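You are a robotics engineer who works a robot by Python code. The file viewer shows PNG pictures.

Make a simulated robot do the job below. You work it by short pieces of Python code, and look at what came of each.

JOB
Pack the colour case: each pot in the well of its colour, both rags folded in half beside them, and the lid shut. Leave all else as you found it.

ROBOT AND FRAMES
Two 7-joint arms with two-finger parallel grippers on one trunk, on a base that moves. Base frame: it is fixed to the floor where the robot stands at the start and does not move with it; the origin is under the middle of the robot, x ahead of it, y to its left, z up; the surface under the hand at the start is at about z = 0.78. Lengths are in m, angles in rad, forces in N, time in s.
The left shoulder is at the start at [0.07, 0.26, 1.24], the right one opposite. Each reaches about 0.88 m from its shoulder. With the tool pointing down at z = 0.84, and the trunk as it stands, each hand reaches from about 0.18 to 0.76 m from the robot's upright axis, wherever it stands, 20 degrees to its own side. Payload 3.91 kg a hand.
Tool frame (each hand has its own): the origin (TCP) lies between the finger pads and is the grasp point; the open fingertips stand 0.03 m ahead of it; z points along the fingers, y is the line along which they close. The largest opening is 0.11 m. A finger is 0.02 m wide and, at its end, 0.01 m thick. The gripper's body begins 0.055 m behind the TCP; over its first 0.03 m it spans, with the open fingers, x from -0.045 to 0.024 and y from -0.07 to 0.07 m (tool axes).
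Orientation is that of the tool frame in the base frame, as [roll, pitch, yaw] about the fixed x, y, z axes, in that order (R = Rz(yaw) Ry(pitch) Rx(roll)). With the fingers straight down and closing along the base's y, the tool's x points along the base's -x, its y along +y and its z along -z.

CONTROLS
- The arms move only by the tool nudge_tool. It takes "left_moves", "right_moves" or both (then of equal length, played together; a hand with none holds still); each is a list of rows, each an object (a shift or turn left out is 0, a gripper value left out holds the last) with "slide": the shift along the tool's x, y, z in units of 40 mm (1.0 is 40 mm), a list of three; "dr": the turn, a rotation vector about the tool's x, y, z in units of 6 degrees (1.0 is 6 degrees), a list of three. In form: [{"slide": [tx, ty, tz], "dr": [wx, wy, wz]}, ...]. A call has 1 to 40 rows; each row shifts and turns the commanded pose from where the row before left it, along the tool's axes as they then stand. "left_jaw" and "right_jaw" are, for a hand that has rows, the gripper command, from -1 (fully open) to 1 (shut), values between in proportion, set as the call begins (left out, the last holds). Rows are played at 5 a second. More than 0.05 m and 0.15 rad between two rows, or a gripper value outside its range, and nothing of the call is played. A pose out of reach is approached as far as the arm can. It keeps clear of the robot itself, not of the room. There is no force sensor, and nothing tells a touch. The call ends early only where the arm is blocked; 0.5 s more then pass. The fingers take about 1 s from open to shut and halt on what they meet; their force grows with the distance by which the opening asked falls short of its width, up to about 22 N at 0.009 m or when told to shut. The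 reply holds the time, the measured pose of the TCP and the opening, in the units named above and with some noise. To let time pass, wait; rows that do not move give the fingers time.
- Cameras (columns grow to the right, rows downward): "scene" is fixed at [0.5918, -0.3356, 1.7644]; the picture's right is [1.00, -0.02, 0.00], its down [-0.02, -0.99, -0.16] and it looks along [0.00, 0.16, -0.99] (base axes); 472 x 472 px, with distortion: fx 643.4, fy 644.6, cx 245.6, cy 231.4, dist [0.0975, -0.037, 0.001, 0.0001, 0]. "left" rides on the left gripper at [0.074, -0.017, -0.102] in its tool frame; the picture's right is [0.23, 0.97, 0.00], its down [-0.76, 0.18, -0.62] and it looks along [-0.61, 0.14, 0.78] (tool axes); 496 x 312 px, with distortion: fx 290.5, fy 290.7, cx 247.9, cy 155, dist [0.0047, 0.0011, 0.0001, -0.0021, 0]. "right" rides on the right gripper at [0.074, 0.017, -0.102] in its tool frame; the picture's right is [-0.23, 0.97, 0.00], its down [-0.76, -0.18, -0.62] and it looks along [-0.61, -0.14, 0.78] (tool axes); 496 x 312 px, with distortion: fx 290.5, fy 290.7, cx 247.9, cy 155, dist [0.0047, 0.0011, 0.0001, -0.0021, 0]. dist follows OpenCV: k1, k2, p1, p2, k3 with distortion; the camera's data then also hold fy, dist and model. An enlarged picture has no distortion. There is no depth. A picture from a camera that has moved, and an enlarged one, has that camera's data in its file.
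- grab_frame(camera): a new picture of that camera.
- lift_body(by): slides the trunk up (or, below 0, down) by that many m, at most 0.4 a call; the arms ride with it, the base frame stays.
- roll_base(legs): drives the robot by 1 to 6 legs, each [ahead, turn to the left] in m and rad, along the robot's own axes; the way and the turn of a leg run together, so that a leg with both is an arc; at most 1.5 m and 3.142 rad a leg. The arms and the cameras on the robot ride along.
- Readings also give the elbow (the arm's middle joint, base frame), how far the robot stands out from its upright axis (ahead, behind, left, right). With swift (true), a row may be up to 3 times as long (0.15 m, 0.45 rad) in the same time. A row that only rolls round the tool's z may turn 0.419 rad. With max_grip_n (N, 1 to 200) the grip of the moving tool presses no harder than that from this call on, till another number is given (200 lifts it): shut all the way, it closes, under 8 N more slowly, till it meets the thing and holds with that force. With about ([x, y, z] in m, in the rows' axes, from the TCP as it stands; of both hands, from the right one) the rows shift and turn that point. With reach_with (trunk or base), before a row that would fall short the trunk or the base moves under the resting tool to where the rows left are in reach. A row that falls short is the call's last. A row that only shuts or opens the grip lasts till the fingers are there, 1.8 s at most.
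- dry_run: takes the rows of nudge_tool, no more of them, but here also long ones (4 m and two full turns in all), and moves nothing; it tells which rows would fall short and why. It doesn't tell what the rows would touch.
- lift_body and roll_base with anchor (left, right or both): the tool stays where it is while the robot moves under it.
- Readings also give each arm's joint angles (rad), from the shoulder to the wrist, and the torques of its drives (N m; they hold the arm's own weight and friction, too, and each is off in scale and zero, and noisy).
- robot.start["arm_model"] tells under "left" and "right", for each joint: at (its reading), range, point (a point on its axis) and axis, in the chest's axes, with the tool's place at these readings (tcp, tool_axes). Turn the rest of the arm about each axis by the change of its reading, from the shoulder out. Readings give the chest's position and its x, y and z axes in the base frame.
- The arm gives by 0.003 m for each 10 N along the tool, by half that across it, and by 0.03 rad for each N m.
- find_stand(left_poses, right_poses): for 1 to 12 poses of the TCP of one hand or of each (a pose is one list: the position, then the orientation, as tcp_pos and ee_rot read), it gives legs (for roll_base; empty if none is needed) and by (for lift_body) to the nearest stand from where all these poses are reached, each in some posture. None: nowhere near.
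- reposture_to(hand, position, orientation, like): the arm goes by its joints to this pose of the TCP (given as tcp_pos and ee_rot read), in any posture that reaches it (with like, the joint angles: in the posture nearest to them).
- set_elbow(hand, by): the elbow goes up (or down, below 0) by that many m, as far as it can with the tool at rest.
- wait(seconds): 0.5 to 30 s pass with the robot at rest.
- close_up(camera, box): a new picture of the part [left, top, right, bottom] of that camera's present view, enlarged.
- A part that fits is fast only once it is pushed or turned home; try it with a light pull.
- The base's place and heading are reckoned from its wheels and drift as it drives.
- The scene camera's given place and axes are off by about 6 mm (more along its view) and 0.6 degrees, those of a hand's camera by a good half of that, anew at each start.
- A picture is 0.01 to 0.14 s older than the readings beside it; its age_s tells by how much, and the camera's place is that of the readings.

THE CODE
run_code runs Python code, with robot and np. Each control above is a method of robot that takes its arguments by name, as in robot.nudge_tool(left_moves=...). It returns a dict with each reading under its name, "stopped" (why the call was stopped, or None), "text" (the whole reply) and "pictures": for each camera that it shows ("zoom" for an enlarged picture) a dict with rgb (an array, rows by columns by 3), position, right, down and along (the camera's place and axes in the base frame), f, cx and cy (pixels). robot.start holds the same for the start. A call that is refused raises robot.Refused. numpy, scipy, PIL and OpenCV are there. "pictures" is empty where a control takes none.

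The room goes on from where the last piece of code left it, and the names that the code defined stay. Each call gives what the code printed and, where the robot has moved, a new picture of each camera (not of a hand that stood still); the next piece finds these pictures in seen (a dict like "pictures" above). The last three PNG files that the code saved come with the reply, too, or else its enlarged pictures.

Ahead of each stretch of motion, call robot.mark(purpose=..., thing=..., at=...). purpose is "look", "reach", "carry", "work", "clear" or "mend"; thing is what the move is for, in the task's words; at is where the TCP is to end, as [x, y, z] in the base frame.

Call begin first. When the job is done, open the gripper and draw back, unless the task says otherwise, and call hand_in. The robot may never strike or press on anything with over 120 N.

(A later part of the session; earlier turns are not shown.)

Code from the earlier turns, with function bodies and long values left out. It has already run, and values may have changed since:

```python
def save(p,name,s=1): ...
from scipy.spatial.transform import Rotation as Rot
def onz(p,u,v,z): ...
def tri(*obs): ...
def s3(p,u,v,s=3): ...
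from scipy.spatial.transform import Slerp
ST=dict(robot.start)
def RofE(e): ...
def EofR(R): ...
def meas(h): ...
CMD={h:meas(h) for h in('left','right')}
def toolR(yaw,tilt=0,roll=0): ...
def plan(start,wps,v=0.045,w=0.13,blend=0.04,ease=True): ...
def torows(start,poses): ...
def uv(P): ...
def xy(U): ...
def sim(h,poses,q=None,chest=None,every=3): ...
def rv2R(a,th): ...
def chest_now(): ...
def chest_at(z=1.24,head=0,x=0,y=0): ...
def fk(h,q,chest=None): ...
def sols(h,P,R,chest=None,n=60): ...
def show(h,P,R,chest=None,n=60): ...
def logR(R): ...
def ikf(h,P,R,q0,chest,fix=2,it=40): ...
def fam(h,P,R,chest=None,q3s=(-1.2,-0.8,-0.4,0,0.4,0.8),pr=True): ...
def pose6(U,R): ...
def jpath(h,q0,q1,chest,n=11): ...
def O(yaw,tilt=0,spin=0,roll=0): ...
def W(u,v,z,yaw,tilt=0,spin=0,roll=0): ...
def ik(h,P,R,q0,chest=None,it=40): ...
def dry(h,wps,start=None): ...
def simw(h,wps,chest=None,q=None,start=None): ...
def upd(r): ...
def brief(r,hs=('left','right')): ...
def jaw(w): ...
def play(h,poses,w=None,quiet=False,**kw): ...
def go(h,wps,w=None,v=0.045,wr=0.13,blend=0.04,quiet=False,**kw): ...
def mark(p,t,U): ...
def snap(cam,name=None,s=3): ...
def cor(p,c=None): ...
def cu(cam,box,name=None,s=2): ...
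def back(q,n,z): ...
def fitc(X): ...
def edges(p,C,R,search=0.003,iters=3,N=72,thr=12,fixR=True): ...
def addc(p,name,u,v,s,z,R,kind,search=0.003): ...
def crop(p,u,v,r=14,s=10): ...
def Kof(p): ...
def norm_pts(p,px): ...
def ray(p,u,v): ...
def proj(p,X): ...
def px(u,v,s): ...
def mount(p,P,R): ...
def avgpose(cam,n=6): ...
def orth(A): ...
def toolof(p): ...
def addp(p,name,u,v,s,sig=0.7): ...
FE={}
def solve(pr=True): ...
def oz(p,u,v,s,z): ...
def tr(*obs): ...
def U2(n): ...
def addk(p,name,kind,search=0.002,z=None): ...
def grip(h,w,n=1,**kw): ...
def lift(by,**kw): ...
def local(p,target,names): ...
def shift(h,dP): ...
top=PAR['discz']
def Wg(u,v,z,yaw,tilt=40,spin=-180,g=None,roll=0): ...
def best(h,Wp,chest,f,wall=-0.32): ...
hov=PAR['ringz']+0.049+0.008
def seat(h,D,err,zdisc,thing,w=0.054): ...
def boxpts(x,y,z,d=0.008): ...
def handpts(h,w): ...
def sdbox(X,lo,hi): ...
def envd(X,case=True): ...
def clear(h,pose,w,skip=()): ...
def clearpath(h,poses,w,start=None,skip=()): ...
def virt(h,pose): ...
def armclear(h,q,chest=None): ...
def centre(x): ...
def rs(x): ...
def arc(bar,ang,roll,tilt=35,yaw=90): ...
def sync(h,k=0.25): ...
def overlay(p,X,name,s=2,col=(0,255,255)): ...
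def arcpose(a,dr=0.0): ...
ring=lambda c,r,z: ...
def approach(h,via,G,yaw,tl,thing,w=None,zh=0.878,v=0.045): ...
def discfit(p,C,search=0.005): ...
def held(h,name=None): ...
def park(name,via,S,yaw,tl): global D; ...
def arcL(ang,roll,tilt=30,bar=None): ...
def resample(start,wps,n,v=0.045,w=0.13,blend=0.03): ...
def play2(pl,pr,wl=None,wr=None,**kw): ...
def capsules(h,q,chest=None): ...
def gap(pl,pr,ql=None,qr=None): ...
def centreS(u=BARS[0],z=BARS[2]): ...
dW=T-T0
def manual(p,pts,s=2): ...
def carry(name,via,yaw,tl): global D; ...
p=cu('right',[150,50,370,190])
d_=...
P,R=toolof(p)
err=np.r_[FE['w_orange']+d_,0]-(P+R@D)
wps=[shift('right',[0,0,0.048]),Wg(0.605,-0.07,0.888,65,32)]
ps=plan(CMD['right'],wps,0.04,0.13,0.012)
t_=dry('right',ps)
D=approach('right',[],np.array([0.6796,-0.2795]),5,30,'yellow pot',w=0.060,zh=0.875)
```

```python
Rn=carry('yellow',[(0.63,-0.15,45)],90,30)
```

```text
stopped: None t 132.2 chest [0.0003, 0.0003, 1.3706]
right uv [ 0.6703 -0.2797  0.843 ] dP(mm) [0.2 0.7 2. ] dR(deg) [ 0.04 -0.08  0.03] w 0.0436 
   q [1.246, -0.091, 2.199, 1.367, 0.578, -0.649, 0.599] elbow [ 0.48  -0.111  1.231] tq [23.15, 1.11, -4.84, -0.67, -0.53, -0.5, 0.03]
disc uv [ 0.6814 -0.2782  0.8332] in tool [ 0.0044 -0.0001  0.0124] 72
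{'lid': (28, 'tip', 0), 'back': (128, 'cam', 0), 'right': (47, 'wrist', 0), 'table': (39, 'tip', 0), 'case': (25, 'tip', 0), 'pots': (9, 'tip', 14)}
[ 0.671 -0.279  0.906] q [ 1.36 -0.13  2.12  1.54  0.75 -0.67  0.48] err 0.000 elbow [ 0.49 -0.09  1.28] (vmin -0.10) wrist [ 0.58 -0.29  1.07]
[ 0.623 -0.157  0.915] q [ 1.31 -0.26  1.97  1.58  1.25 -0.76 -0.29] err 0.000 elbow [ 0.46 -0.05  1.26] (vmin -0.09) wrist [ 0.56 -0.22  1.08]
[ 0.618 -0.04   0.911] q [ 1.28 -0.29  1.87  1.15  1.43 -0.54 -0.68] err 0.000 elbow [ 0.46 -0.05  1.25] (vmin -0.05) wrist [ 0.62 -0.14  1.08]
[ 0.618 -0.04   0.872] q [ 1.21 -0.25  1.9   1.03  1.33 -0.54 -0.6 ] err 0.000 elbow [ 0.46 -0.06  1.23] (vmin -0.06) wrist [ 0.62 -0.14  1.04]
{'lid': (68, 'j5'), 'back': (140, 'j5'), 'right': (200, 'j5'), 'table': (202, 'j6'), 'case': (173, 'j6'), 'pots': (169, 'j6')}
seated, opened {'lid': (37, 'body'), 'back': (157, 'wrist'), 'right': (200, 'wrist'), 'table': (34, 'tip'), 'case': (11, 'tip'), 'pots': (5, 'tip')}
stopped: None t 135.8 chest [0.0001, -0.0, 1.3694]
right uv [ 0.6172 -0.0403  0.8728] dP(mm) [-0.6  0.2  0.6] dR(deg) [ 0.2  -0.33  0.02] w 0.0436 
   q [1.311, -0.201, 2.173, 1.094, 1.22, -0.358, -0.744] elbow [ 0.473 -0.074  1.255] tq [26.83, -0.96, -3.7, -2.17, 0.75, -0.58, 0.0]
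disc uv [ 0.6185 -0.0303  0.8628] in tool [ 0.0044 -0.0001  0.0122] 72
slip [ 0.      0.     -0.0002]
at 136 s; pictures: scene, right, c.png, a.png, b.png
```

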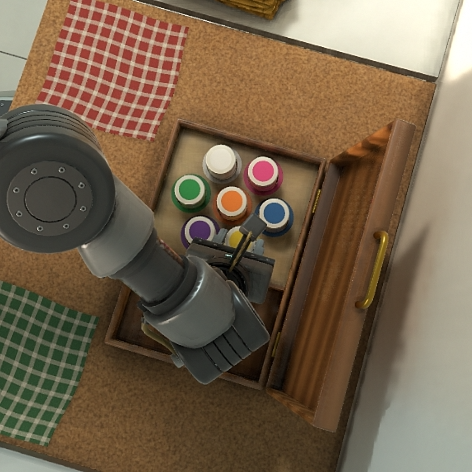

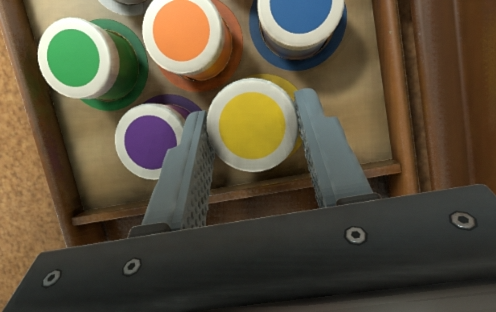

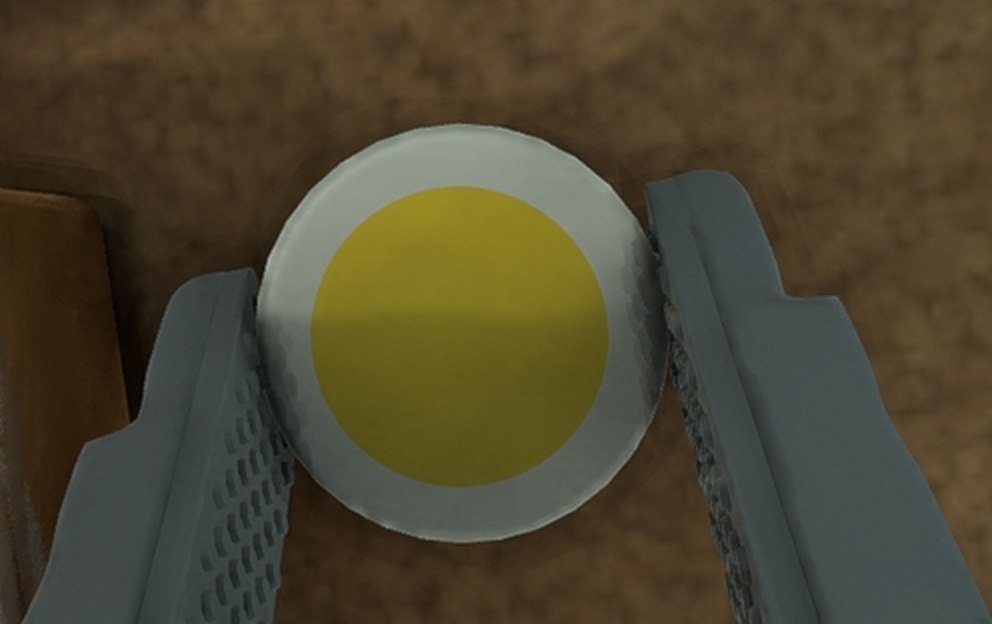

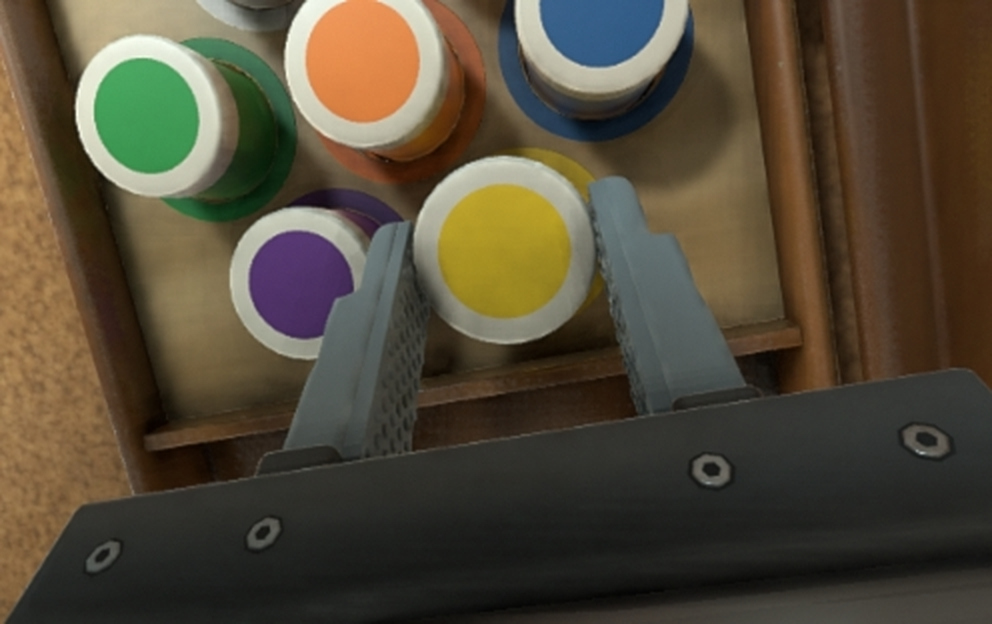

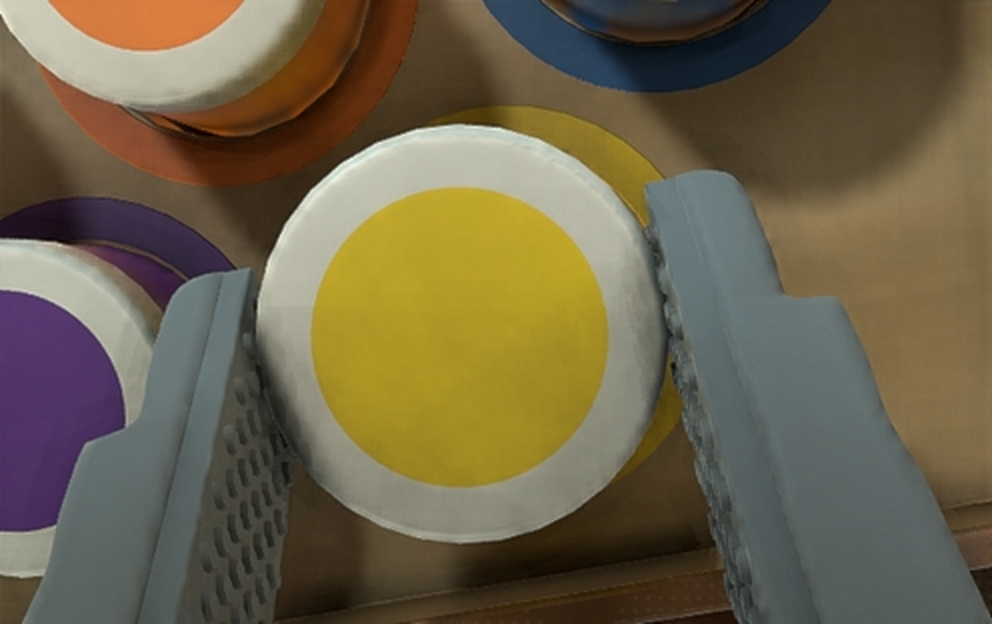

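```python
p=cu('right',[150,50,370,190])
d_=manual(p,dict(yellow=[(440,117),(505,105),(580,122),(650,167),(625,473),(675,425)],orange=[(50,90),(110,155),(205,186),(300,167),(390,80),(414,10)],blue=[(495,15),(570,76),(660,92),(750,72),(820,15)],purple=[(10,215),(90,196),(170,216),(230,263)]))
P,R=toolof(p); err=np.r_[FE['w_yellow']+d_,0]-(P+R@D); err[2]=0; print(uv(err)*1e3)
assert np.linalg.norm(err)<0.004
seat('right',D,err,(P+R@D)[2],'yellow pot',w=0.051)
Sr=cu('scene',[25,0,195,150],'a.png'); Sg=cu('scene',[0,275,175,450],'b.png'); Lw=snap('left','c.png',2)
```

```text
[ 0.2  0.2 -0.4 -0.3 -0.4 -0.  -0.1  0.3  0.1  0.   0.  -0.  -0.3  0.1
 -0.   0.4  0.  -0.2  0.2  0.3  0.2] [ 2.9832 -0.0658  0.    ]
[ 1.8327 -0.0826  0.    ]
stopped: None t 137.0 chest [0.0003, -0.0002, 1.3694]
right uv [ 0.6185 -0.0395  0.8489] dP(mm) [-1.1  1.  -0.2] dR(deg) [ 0.2  -0.33  0.02] w 0.0436 
   q [1.264, -0.169, 2.187, 0.998, 1.173, -0.349, -0.696] elbow [ 0.471 -0.084  1.238] tq [25.51, -0.24, -3.23, -2.53, 0.66, -0.45, 0.07]
disc uv [ 0.6189 -0.031   0.8408] in tool [ 0.0044 -0.0001  0.0122] 72
stopped: None t 137.8 chest [0.0001, -0.0001, 1.3694]
right uv [ 0.6187 -0.0395  0.8485] dP(mm) [-0.9  1.1 -0.6] dR(deg) [ 0.2  -0.33  0.02] w 0.0505 
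   q [1.262, -0.168, 2.187, 0.995, 1.173, -0.347, -0.695] elbow [ 0.468 -0.083  1.239] tq [26.04, -0.35, -3.38, -2.13, 0.68, -0.51, 0.0]
disc uv [ 0.6195 -0.0308  0.8392] in tool [0.0038 0.0003 0.0133] 72
at 138 s; pictures: scene, right, a.png, b.png, c.png
```

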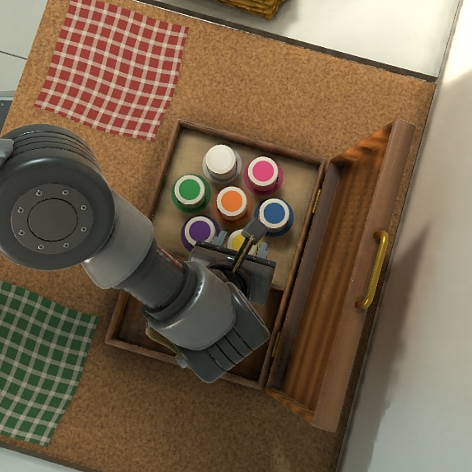

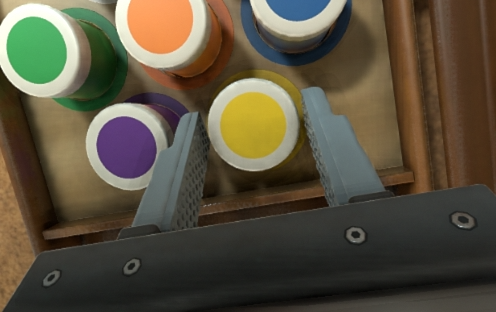

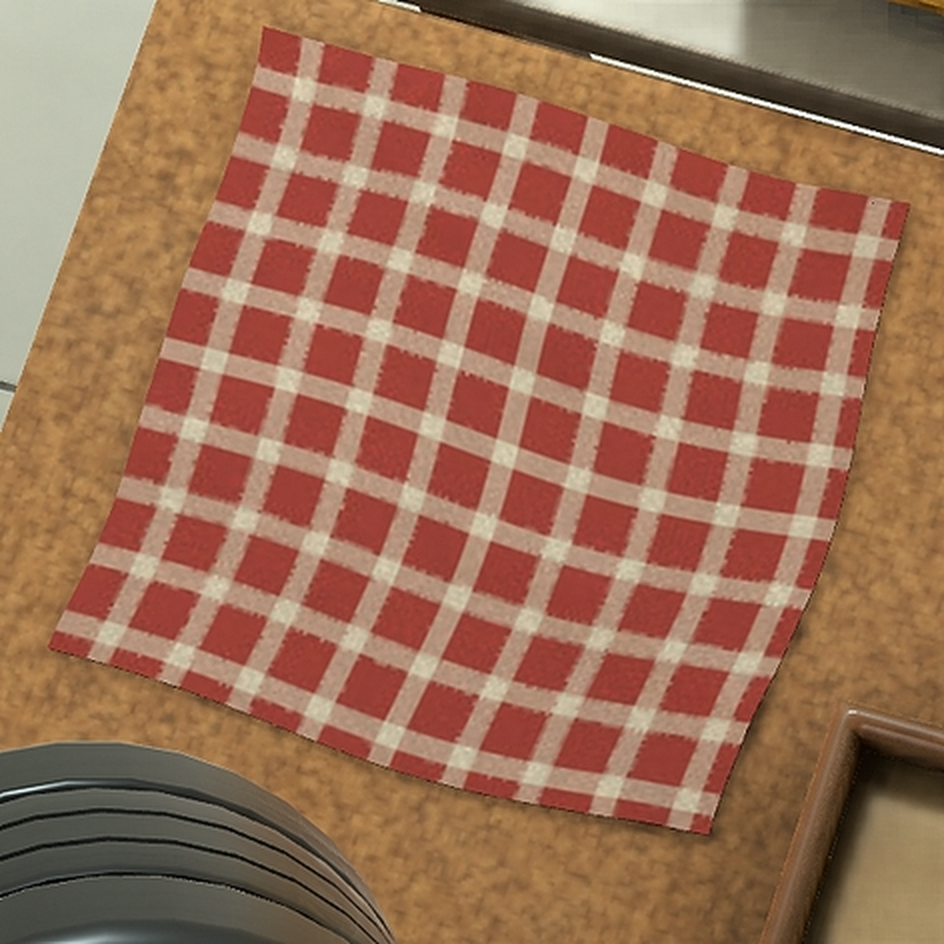

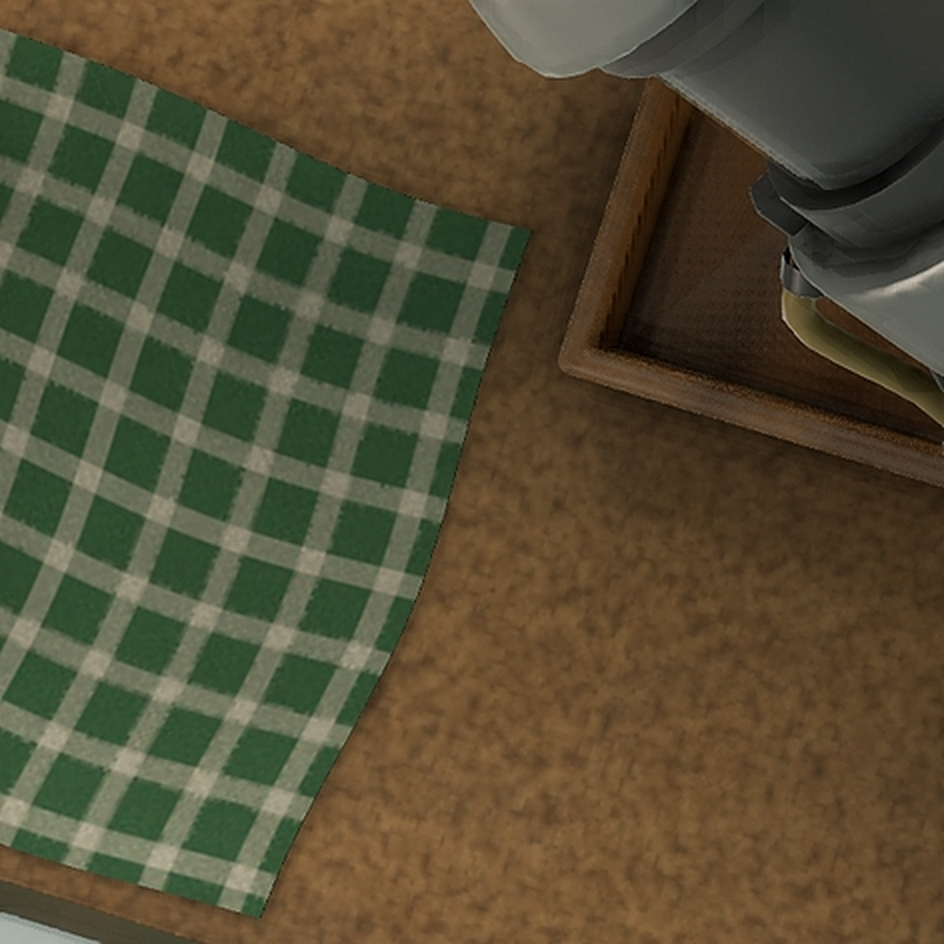

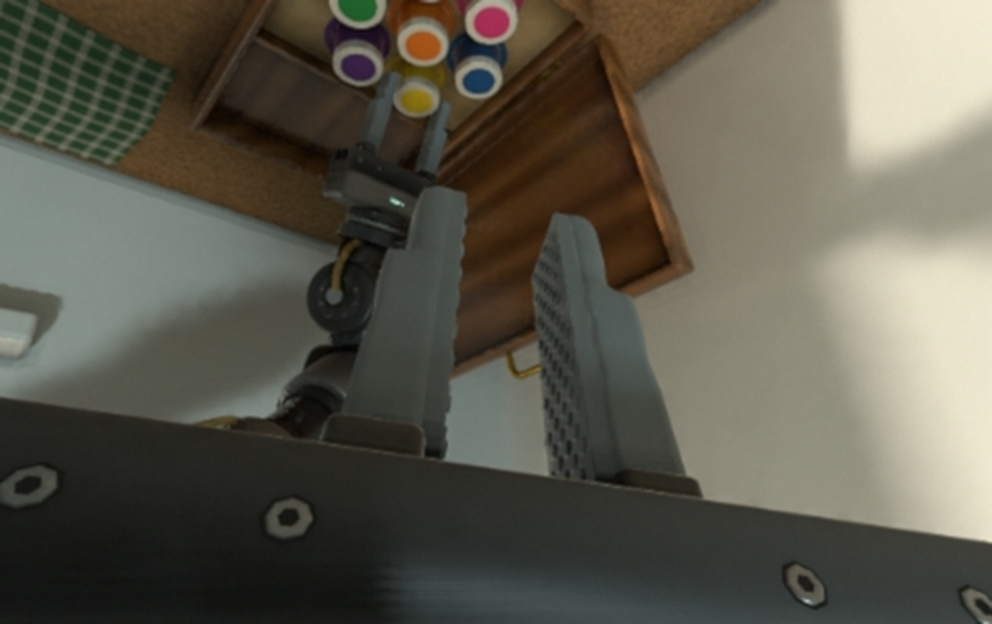

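```python
ZT=0.783
def onv(p,u,v,s,vv):
    o,r=ray(cor(p),*px(u,v,s)); o=uv(o); r=uv(r); return np.round(o+r*(vv-o[1])/r[1],3)
for vv in (-0.41,-0.37): print([onv(Lw,*a,2,vv) for a in [(37,315),(25,357),(0,310),(62,297)]])
print('red',[oz(Sr,*a,2,ZT)[:2] for a in [(49,647),(710,835),(910,203),(263,26),(838,520),(780,665),(868,380)]])
print('green far edge',[oz(Sg,*a,2,ZT)[:2] for a in [(531,231),(490,350),(447,505),(415,600),(340,750),(290,850),(262,919)]])
print('green sides',[oz(Sg,*a,2,ZT)[:2] for a in [(420,198),(220,112),(0,28),(150,888),(0,843)]])
Lw2=cu('left',[0,0,120,200],'a.png',2)
```

```text
[array([ 0.391, -0.41 ,  0.979]), array([ 0.391, -0.41 ,  1.027]), array([ 0.361, -0.41 ,  0.981]), array([ 0.408, -0.41 ,  0.953])]
[array([ 0.39 , -0.37 ,  0.995]), array([ 0.39 , -0.37 ,  1.041]), array([ 0.361, -0.37 ,  0.997]), array([ 0.405, -0.37 ,  0.971])]
red [array([0.2384, 0.0955]), array([0.4359, 0.0946]), array([0.4353, 0.2908]), array([0.2375, 0.2916]), array([0.4434, 0.1933]), array([0.4401, 0.1476]), array([0.4393, 0.2359])]
green far edge [array([ 0.4393, -0.1901]), array([ 0.4385, -0.2243]), array([ 0.4402, -0.2676]), array([ 0.4397, -0.2943]), array([ 0.4326, -0.3379]), array([ 0.4279, -0.3667]), array([ 0.4264, -0.3859])]
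green sides [array([ 0.4067, -0.19  ]), array([ 0.3453, -0.1829]), array([ 0.2782, -0.1778]), array([ 0.3946, -0.3867]), array([ 0.3515, -0.3869])]
at 138 s; pictures: a.png
```

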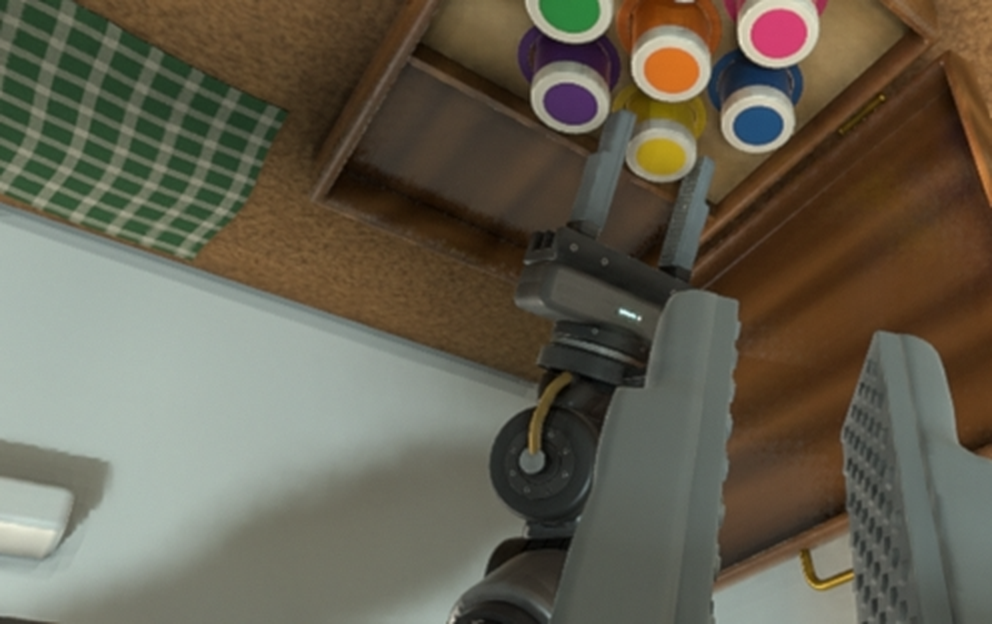

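```python
for vv in (-0.40,-0.41,-0.42):
    tb=onv(Lw2,42,557,2,vv); print('top back',tb,'top front',oz(Lw2,58,527,2,tb[2]),oz(Lw2,0,520,2,tb[2]),'bottom front',onv(Lw2,72,490,2,oz(Lw2,58,527,2,tb[2])[1]))
print('table edge',oz(Lw2,250,277,2,ZT),'band',onv(Lw2,250,297,2,-0.41))
```

```text
top back [ 0.385 -0.4    1.033] top front [ 0.3861 -0.3382  1.033 ] [ 0.359  -0.3423  1.033 ] bottom front [ 0.388 -0.338  1.008]
top back [ 0.385 -0.41   1.029] top front [ 0.3865 -0.3492  1.029 ] [ 0.3589 -0.3535  1.029 ] bottom front [ 0.388 -0.349  1.003]
top back [ 0.385 -0.42   1.026] top front [ 0.3868 -0.3575  1.026 ] [ 0.3589 -0.3618  1.026 ] bottom front [ 0.388 -0.358  1.   ]
table edge [ 0.4619 -0.3807  0.783 ] band [ 0.469 -0.41   0.782]
at 138 s; pictures: none, as the robot has not moved
```

```python
_envd=envd
def envd(X,case=True):
    d=_envd(X); d['shelf']=sdbox(X,[0.0,-0.42,0.995],[0.392,-0.34,1.038]); return d
POTS=[U2('w_'+n) for n in('green','white','blue','purple','pink','orange','yellow')]
TIP=np.array([0,0,0.03]); Z0=0.780
def Tp(u,v,z,yaw,tilt,spin,roll=0): return Wg(u,v,z,yaw,tilt,spin,TIP,roll)
def TL(u,v,z,yaw,tilt,roll=0): return Tp(u,v,z,yaw,tilt,0,roll)
def TR(u,v,z,yaw,tilt,roll=0): return Tp(u,v,z,yaw,tilt,-180,roll)
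def sim2(pairs,cz,ql,qr,sl,sr,w=0.006):
    ch=chest_at(cz)
    for a,b in pairs:
        n=max(len(plan(sl,[a],ease=False)),len(plan(sr,[b],ease=False))); el=er=0; gm=9
        for s in np.linspace(0,1,n+1)[1:]:
            ip=lambda A,B:(A[0]*(1-s)+B[0]*s,Slerp([0,1],Rot.from_matrix([A[1],B[1]]))(s).as_matrix())
            ql,e=ik('left',*ip(sl,a),ql,ch); el=max(el,e); qr,e=ik('right',*ip(sr,b),qr,ch); er=max(er,e)
            A,ra=capsules('left',ql,ch); B,rb=capsules('right',qr,ch); gm=min(gm,(np.linalg.norm(A[:,None]-B[None],axis=2)-ra[:,None]-rb[None]).min())
        cl=min(clear('left',a,w,('table',)).items(),key=lambda x:x[1][0]); cr=min(list(clear('right',b,w,('table',)).items())+list(armclear('right',qr,ch).items()),key=lambda x:x[1][0])
        print('L',np.round(ql,2),'e%.3f'%el,cl,'\n   R',np.round(qr,2),'e%.3f'%er,cr,'gap %.3f'%gm); sl,sr=a,b
    return ql,qr,sl,sr
ql=np.array(ST['left_joint angles']); qr=np.array(ST['right_joint angles'])
waitR=TR(0.61,-0.10,0.90,90,25)
for cz in (1.31,):
    sl=(CMD['left'][0]+[0,0,cz-1.37],CMD['left'][1]); sr=waitR
    pairs=[(TL(0.42,-0.2,0.85,-90,35),waitR),(TL(0.42,-0.2,0.786,-90,35),waitR),(TL(0.42,-0.08,0.79,-90,35),TR(0.44,-0.25,0.86,90,5)),(TL(0.42,-0.08,0.79,-90,35),TR(0.42,-0.25,0.781,90,5)),
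     (TL(0.425,-0.08,0.90,-85,33),TR(0.44,-0.25,0.90,95,5)),(TL(0.44,-0.08,1.0,-55,28,-10),TR(0.54,-0.22,1.0,125,0)),(TL(0.50,-0.10,1.02,0,20,-25),TR(0.672,-0.10,1.02,180,-12)),
     (TL(0.50,-0.10,0.96,0,20,-25),TR(0.672,-0.10,0.96,180,-12)),(TL(0.50,-0.19,0.875,0,20,-30),TR(0.672,-0.19,0.875,180,-12,0)),(TL(0.50,-0.105,0.81,0,20,-25),TR(0.672,-0.105,0.81,180,-12,10))]
    sim2(pairs,cz,ql,qr,sl,sr)
```

```text
L [ 1.01 -0.4  -1.63  1.01 -0.88 -0.17  0.89] e0.013 ('case', (40, 'tip')) 
   R [ 1.52 -0.22  2.03  1.49  1.47 -0.25 -1.02] e0.000 ('lid', (62, 'body')) gap 0.064
L [ 0.86 -0.4  -1.62  0.86 -0.81 -0.19  0.68] e0.022 ('case', (19, 'body')) 
   R [ 1.52 -0.22  2.03  1.49  1.47 -0.25 -1.02] e0.000 ('lid', (62, 'body')) gap 0.088
L [ 0.86 -0.14 -1.46  1.13 -0.94 -0.26  0.63] e0.002 ('case', (23, 'body')) 
   R [ 1.35 -0.26  1.95  2.15  1.41 -0.42 -1.61] e0.000 ('shelf', (30, 'wrist')) gap 0.047
L [ 0.86 -0.14 -1.46  1.13 -0.94 -0.26  0.63] e0.000 ('case', (23, 'body')) 
   R [ 1.17 -0.28  2.02  1.99  1.3  -0.59 -1.44] e0.000 ('shelf', (11, 'wrist')) gap 0.079
L [ 0.99 -0.13 -1.33  1.43 -1.19 -0.39  1.03] e0.000 ('case', (78, 'tip')) 
   R [ 1.42 -0.26  1.9   2.25  1.46 -0.32 -1.79] e0.000 ('shelf', (28, 'body')) gap 0.069
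L [ 1.14 -0.21 -1.19  1.55 -1.47 -0.47  1.88] e0.000 ('case', (171, 'tip')) 
   R [ 1.63 -0.4   1.72  2.03  1.44 -0.   -1.93] e0.000 ('right', (108, 'body')) gap -0.006
L [ 1.14 -0.33 -1.11  1.38 -1.47 -0.73  2.72] e0.000 ('pots', (181, 'tip')) 
   R [ 1.97 -0.4   2.34  1.65  0.81  0.15 -2.5 ] e0.000 ('lid', (65, 'tip')) gap 0.019
L [ 1.03 -0.29 -1.19  1.34 -1.29 -0.77  2.54] e0.000 ('pots', (126, 'tip')) 
   R [ 1.85 -0.38  2.36  1.6   0.75  0.07 -2.48] e0.000 ('lid', (53, 'tip')) gap 0.022
L [ 0.83 -0.4  -1.29  1.03 -0.79 -0.75  2.07] e0.012 ('case', (43, 'tip')) 
   R [ 1.65 -0.2   2.34  1.53  0.72 -0.07 -2.61] e0.000 ('lid', (35, 'tip')) gap 0.023
L [ 0.8  -0.26 -1.36  1.08 -0.75 -0.72  2.01] e0.000 ('case', (2, 'finger')) 
   R [ 1.5  -0.38  2.39  1.29  0.46  0.13 -2.32] e0.000 ('case', (10, 'tip')) gap 0.015
at 138 s; pictures: none, as the robot has not moved
```

```python
def mg(h,W_,cz,f):
    b=best(h,W_,chest_at(cz),f); return '  - ' if b is None else '%.2f'%b[0]
print('left pinch (0.42,-0.2): tilt 35,42,50')
for cz in (1.15,1.22,1.28,1.33): print(cz,[mg('left',TL(0.42,-0.2,0.786,-90,t),cz,'B') for t in (35,42,50)],'R pinch',[mg('right',TR(0.42,v,0.782,90,t),cz,'C') for v,t in ((-0.25,0),(-0.25,8),(-0.22,10))])
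for nm,(v,z) in dict(high=(-0.10,1.02),touch=(-0.10,0.96),mid=(-0.19,0.875),end=(-0.105,0.815)).items():
    print(nm,'L (tilt,roll): (30,-30) (40,-30) (40,-45) (30,-45) | R (tilt,roll)')
    for cz in (1.15,1.22,1.28,1.33):
        print('  ',cz,[mg('left',TL(0.50,v,z,0,t,r),cz,'B') for t,r in ((30,-30),(40,-30),(40,-45),(30,-45))],[mg('right',TR(0.672,v,z,180,t,r),cz,'C') for t,r in ((-10,0),(-10,20),(-10,-20),(0,20),(0,-20))])
print(uv(TR(0.672,-0.1,0.9,180,-10,20)[1][:,2]),uv(TL(0.5,-0.1,0.9,0,40,-30)[1][:,2]))
```

```text
left pinch (0.42,-0.2): tilt 35,42,50
1.15 ['  - ', '0.06', '0.14'] R pinch ['0.11', '0.12', '0.11']
1.22 ['  - ', '0.05', '0.12'] R pinch ['0.24', '0.27', '0.26']
1.28 ['  - ', '0.01', '0.07'] R pinch ['0.24', '0.31', '0.24']
1.33 ['  - ', '  - ', '  - '] R pinch ['0.24', '0.28', '0.24']
high L (tilt,roll): (30,-30) (40,-30) (40,-45) (30,-45) | R (tilt,roll)
   1.15 ['0.16', '0.11', '0.24', '0.30'] ['0.12', '  - ', '0.24', '0.05', '0.24']
   1.22 ['0.15', '0.10', '0.26', '0.31'] ['0.10', '  - ', '0.24', '0.03', '0.24']
   1.28 ['0.16', '0.14', '0.31', '0.32'] ['0.10', '  - ', '0.24', '0.02', '0.24']
   1.33 ['0.19', '0.20', '0.34', '0.34'] ['0.10', '  - ', '0.24', '0.03', '0.25']
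touch L (tilt,roll): (30,-30) (40,-30) (40,-45) (30,-45) | R (tilt,roll)
   1.15 ['0.15', '0.10', '0.26', '0.31'] ['0.10', '  - ', '0.24', '0.03', '0.24']
   1.22 ['0.16', '0.14', '0.31', '0.32'] ['0.10', '  - ', '0.24', '0.02', '0.24']
   1.28 ['0.19', '0.21', '0.35', '0.35'] ['0.10', '  - ', '0.24', '0.03', '0.25']
   1.33 ['0.22', '0.26', '0.37', '0.36'] ['0.11', '  - ', '0.24', '0.04', '0.28']
mid L (tilt,roll): (30,-30) (40,-30) (40,-45) (30,-45) | R (tilt,roll)
   1.15 ['  - ', '  - ', '0.10', '0.10'] ['0.24', '0.07', '0.36', '0.14', '0.26']
   1.22 ['  - ', '0.02', '0.12', '0.13'] ['0.24', '0.08', '0.35', '0.16', '0.27']
   1.28 ['0.02', '0.02', '0.14', '0.13'] ['0.24', '0.10', '0.36', '0.18', '0.27']
   1.33 ['0.02', '0.03', '0.13', '0.12'] ['0.24', '0.12', '0.38', '0.20', '0.29']
end L (tilt,roll): (30,-30) (40,-30) (40,-45) (30,-45) | R (tilt,roll)
   1.15 ['0.19', '0.22', '0.34', '0.34'] ['0.11', '  - ', '0.24', '0.04', '0.26']
   1.22 ['0.23', '0.25', '0.36', '0.35'] ['0.13', '  - ', '0.24', '0.07', '0.30']
   1.28 ['0.24', '0.26', '0.34', '0.34'] ['0.15', '0.00', '0.26', '0.10', '0.34']
   1.33 ['0.22', '0.24', '0.31', '0.31'] ['0.17', '0.04', '0.28', '0.21', '0.38']
[ 0.1736 -0.3368 -0.9254] [ 0.6428 -0.383  -0.6634]
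at 138 s; pictures: none, as the robot has not moved
```

```python
TC=np.array([0.0096,0,0.03])
def CL(u,v,z,yaw,tilt,roll=0): return Wg(u,v,z,yaw,tilt,0,TC,roll)
sync('left',0.2); sync('right',0.1)
wl_=[CL(0.41,0.0,1.03,-80,38),CL(0.4125,-0.195,0.925,-90,45)]
pl=plan(CMD['left'],wl_,0.045,0.13,0.06)
wr_=[shift('right',[0,0,0.05]),TR(0.62,-0.15,1.0,90,18)]
pr=plan(CMD['right'],wr_,0.035,0.13,0.012); pr+=[pr[-1]]*(len(pl)-len(pr))
g_,ql,qr=gap(pl,pr); print(g_,ql,qr,clearpath('left',pl,0.035),clearpath('right',pr[1:],0.05,pr[0]))
print(robot.dry_run(left_moves=torows(CMD['left'],pl+[CL(0.4125,-0.203,0.78+0.11,-90,45)]),right_moves=torows(CMD['right'],pr+[pr[-1]]))['text'])
print(clear('left',CL(0.4125,-0.203,0.78,-90,45),0.035))
```

```text
[0.21 0.17 0.15 0.13 0.13 0.13 0.14 0.14 0.14 0.13 0.12 0.11 0.11] [ 1.2461 -0.3802 -2.0634  1.2095 -0.3674  0.0608  1.2859] [ 1.5977 -0.2019  1.9538  1.5464  1.4661 -0.1228 -1.0526] {'lid': (259, 'body', 12), 'back': (351, 'body', 0), 'right': (191, 'tip', 12), 'table': (142, 'tip', 12), 'case': (105, 'tip', 12), 'pots': (157, 'cam', 12), 'shelf': (143, 'tip', 12)} {'lid': (42, 'body', 0), 'back': (155, 'wrist', 4), 'right': (117, 'wrist', 6), 'table': (67, 'tip', 0), 'case': (44, 'tip', 0), 'pots': (10, 'tip', 0), 'shelf': (208, 'body', 6)}
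left hand would fall short: row 14 (row 14: the arm would meet the robot's body; short by 0.007 m and 0.0 rad; the last pose is in reach with the trunk moved by -0.05 m; with reach_with the robot looks for a place from which the rows are in reach)
{'lid': (232, 'body'), 'back': (363, 'wrist'), 'right': (183, 'tip'), 'table': (-3, 'tip'), 'case': (7, 'body'), 'pots': (83, 'body'), 'shelf': (197, 'body')}
at 138 s; pictures: scene
```

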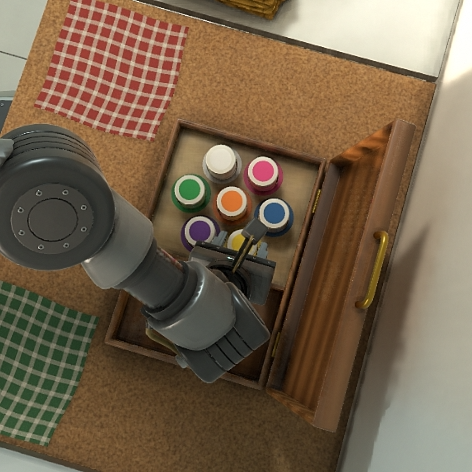

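```python
def dry2(pl,pr): return robot.dry_run(left_moves=torows(CMD['left'],pl),right_moves=torows(CMD['right'],pr))['text']
for cz in (1.26,1.22,1.18):
    dz=1.37-cz
    for yw,tl in ((-90,45),(-90,50),(-100,45),(-100,50)):
        pl=[CL(0.41,0.0,1.03+dz-0.11,-80,38),CL(0.4125,-0.195,0.815+dz,yw,tl),CL(0.4125,-0.203,0.778+dz,yw,tl)]
        pr=[shift('right',[0,0,0.05]),TR(0.62,-0.15,0.89+dz,90,18),TR(0.62,-0.15,0.89+dz,90,18)]
        print(cz,yw,tl,dry2(pl,pr)[:130],clear('left',CL(0.4125,-0.203,0.783,yw,tl),0.035,('lid','back','right','shelf','table')))
```

```text
1.26 -90 45 left hand would fall short: row 3 (row 3: the arm would meet the robot's body; short by 0.009 m and 0.0 rad; the last pose is in r {'case': (10, 'body'), 'pots': (84, 'body')}
1.26 -90 50 every row is in reach {'case': (4, 'body'), 'pots': (73, 'wrist')}
1.26 -100 45 left hand would fall short: row 3 (row 3: the arm would meet the robot's body; short by 0.037 m and 0.0 rad; the last pose is in r {'case': (10, 'body'), 'pots': (76, 'wrist')}
1.26 -100 50 left hand would fall short: row 3 (row 3: the arm would meet the robot's body; short by 0.022 m and 0.0 rad; the last pose is in r {'case': (4, 'body'), 'pots': (58, 'wrist')}
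1.22 -90 45 every row is in reach {'case': (10, 'body'), 'pots': (84, 'body')}
1.22 -90 50 every row is in reach {'case': (4, 'body'), 'pots': (73, 'wrist')}
1.22 -100 45 left hand would fall short: row 3 (row 3: the arm would meet the robot's body; short by 0.01 m and 0.0 rad; the last pose is in re {'case': (10, 'body'), 'pots': (76, 'wrist')}
1.22 -100 50 every row is in reach {'case': (4, 'body'), 'pots': (58, 'wrist')}
1.18 -90 45 every row is in reach {'case': (10, 'body'), 'pots': (84, 'body')}
1.18 -90 50 every row is in reach {'case': (4, 'body'), 'pots': (73, 'wrist')}
1.18 -100 45 every row is in reach {'case': (10, 'body'), 'pots': (76, 'wrist')}
1.18 -100 50 every row is in reach {'case': (4, 'body'), 'pots': (58, 'wrist')}
at 138 s; pictures: scene
```

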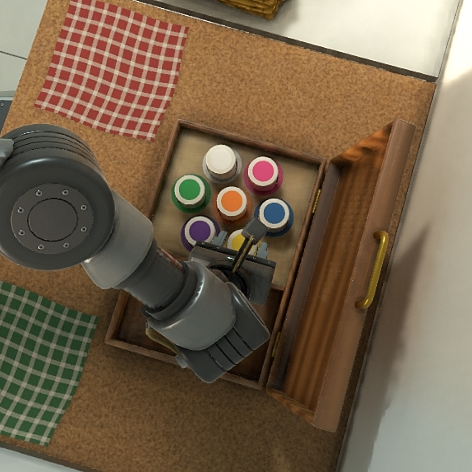

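```python
def up(P_,dz): return (P_[0]+[0,0,dz],P_[1])
def CR(u,v,z,yaw,tilt,roll=0): return TR(u,v,z,yaw,tilt,roll)
d1=0.16; d2=0.05
wR=TR(0.62,-0.15,0.89,90,18)
seq=[(up(CL(0.41,0.0,0.92,-80,38),d1),shift('right',[0,0,0.05])),(up(CL(0.4125,-0.195,0.815,-90,44),d1),up(wR,d1)),(up(CL(0.4125,-0.203,0.778,-90,44),d1),up(wR,d1)),
 (up(CL(0.4125,-0.083,0.785,-90,44),d1),up(TR(0.43,-0.25,0.86,90,5),d1)),(up(CL(0.4125,-0.083,0.785,-90,44),d1),up(TR(0.41,-0.255,0.778,90,5),d1)),
 (up(CL(0.42,-0.075,0.96,-80,42,-5),d2),up(TR(0.445,-0.245,0.96,98,5),d2)),
 (up(CL(0.44,-0.07,1.01,-50,40,-20),d2),up(TR(0.555,-0.205,1.01,130,0,-8),d2)),
 (up(CL(0.50,-0.10,1.01,0,38,-42),d2),up(TR(0.672,-0.10,1.01,180,-8,-12),d2)),
 (up(CL(0.50,-0.10,0.95,0,38,-42),d2),up(TR(0.672,-0.10,0.95,180,-8,-12),d2)),
 (up(CL(0.50,-0.19,0.875,0,38,-42),d2),up(TR(0.672,-0.19,0.875,180,-8,-5),d2)),
 (up(CL(0.50,-0.105,0.82,0,38,-35),d2),up(TR(0.672,-0.105,0.82,180,-8,5),d2))]
print(dry2([a for a,b in seq],[b for a,b in seq]))
ql=np.array(ST['left_joint angles']); qr=np.array(ST['right_joint angles'])
o_=sim2([(up(a,-d1),up(b,-d1)) for a,b in seq[:5]],1.21,ql,qr,up(CMD['left'],-d1),up(CMD['right'],-d1))
o_=sim2([(up(a,-d2),up(b,-d2)) for a,b in seq[5:]],1.32,o_[0],o_[1],up(o_[2],0.11),up(o_[3],0.11))
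```

```text
every row is in reach
L [ 1.68  0.1  -1.92  1.95 -0.56 -0.09  1.66] e0.000 ('case', (106, 'tip')) 
   R [ 1.36 -0.22  2.15  1.16  1.27 -0.35 -0.77] e0.000 ('pots', (-22, 'finger')) gap 0.056
L [ 1.37 -0.37 -2.01  1.33 -0.41  0.04  1.39] e0.000 ('case', (39, 'finger')) 
   R [ 1.72 -0.2   1.98  1.62  1.47 -0.01 -1.09] e0.000 ('lid', (52, 'body')) gap 0.055
L [ 1.26 -0.4  -2.03  1.21 -0.42  0.05  1.3 ] e0.000 ('case', (6, 'body')) 
   R [ 1.72 -0.2   1.98  1.62  1.47 -0.01 -1.09] e0.000 ('lid', (52, 'body')) gap 0.116
L [ 1.34 -0.1  -2.04  1.53 -0.38  0.02  1.25] e0.000 ('case', (13, 'body')) 
   R [ 1.61 -0.24  1.88  2.41  1.42 -0.18 -1.85] e0.000 ('shelf', (25, 'wrist')) gap 0.072
L [ 1.34 -0.1  -2.04  1.53 -0.38  0.02  1.25] e0.000 ('case', (13, 'body')) 
   R [ 1.39 -0.21  2.01  2.3   1.42 -0.42 -1.8 ] e0.000 ('shelf', (3, 'wrist')) gap 0.088
L [ 1.45 -0.06 -1.92  1.67 -0.5  -0.06  1.55] e0.000 ('case', (140, 'tip')) 
   R [ 1.58 -0.27  1.89  2.33  1.42 -0.18 -1.89] e0.000 ('shelf', (35, 'body')) gap 0.087
L [ 1.46 -0.01 -1.77  1.78 -0.62 -0.25  2.14] e0.000 ('case', (183, 'tip')) 
   R [ 1.69 -0.37  1.81  2.06  1.41 -0.11 -2.08] e0.000 ('right', (109, 'body')) gap 0.080
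L [ 1.23 -0.08 -1.66  1.73 -0.57 -0.85  2.74] e0.000 ('pots', (169, 'tip')) 
   R [ 1.67 -0.37  1.84  1.5   1.4  -0.13 -2.38] e0.000 ('lid', (60, 'body')) gap 0.068
L [ 1.15 -0.08 -1.8   1.64 -0.31 -0.81  2.56] e0.000 ('pots', (114, 'tip')) 
   R [ 1.57 -0.36  1.88  1.44  1.31 -0.21 -2.34] e0.000 ('lid', (44, 'body')) gap 0.074
L [ 1.   -0.33 -1.94  1.22 -0.12 -0.7   2.45] e0.000 ('case', (47, 'tip')) 
   R [ 1.42 -0.23  1.87  1.36  1.18 -0.24 -2.39] e0.000 ('lid', (30, 'body')) gap 0.068
L [ 1.01 -0.2  -2.03  1.29 -0.09 -0.7   2.41] e0.000 ('case', (5, 'finger')) 
   R [ 1.34 -0.4   1.95  1.17  0.89 -0.01 -2.08] e0.000 ('case', (12, 'tip')) gap 0.054
at 138 s; pictures: scene
```

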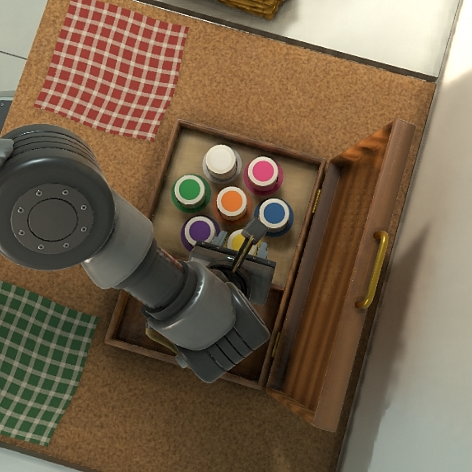

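```python
wl_=[up(CL(0.41,0.0,0.92,-80,38),d1),up(CL(0.4125,-0.198,0.802,-90,44),d1)]
pl=plan(CMD['left'],wl_,0.045,0.13,0.06)
wr_=[shift('right',[0,0,0.05]),up(wR,d1)]
pr=plan(CMD['right'],wr_,0.04,0.13,0.012); pr+=[pr[-1]]*(len(pl)-len(pr))
mark('reach','green rag, far-left corner',uv(CL(0.4125,-0.203,0.78,-90,44)[0]))
play2(pl,pr,wl=0.036)
lift(-0.16)
Lg=snap('left','a.png',3); Sg2=cu('scene',[30,250,150,370],'b.png')
```

```text
stopped: None t 140.7 chest [0.0002, -0.0007, 1.3705]
left uv [ 0.4123 -0.187   0.9922] dP(mm) [-0.2 -2.9  2. ] dR(deg) [0.11 0.15 0.35] w 0.0358 
   q [1.335, -0.389, -2.018, 1.283, -0.417, 0.04, 1.372] elbow [0.351 0.207 1.277] tq [16.27, -2.51, 7.66, 0.27, 1.57, 0.34, 0.32]
right uv [ 0.6195 -0.1613  1.0774] dP(mm) [-0.5 -2.  -1.1] dR(deg) [ 0.11 -0.47 -0.12] w 0.0505 
   q [1.84, -0.145, 2.189, 1.676, 1.264, 0.08, -1.162] elbow [ 0.49  -0.091  1.452] tq [25.2, -0.81, -4.71, -2.98, 0.69, -0.18, 0.02]
stopped: None t 143.3 chest [-0.0009, -0.0005, 1.2108]
left uv [ 0.4137 -0.1863  0.8338] dP(mm) [ 1.2 -2.3  3.6] dR(deg) [0.17 0.11 0.33] w 0.0358 
   q [1.325, -0.386, -2.0, 1.279, -0.435, 0.037, 1.356] elbow [0.348 0.208 1.116] tq [16.3, -3.27, 7.77, 0.61, 1.66, 0.47, 0.12]
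right uv [ 0.6181 -0.1618  0.9197] dP(mm) [-1.9 -2.6  1.2] dR(deg) [ 0.11 -0.52 -0.13] w 0.0505 
   q [1.845, -0.141, 2.194, 1.679, 1.258, 0.084, -1.166] elbow [ 0.486 -0.088  1.298] tq [24.44, -1.28, -4.51, -3.24, 0.52, -0.25, 0.04]
at 143 s; pictures: scene, right, left, a.png, b.png
```

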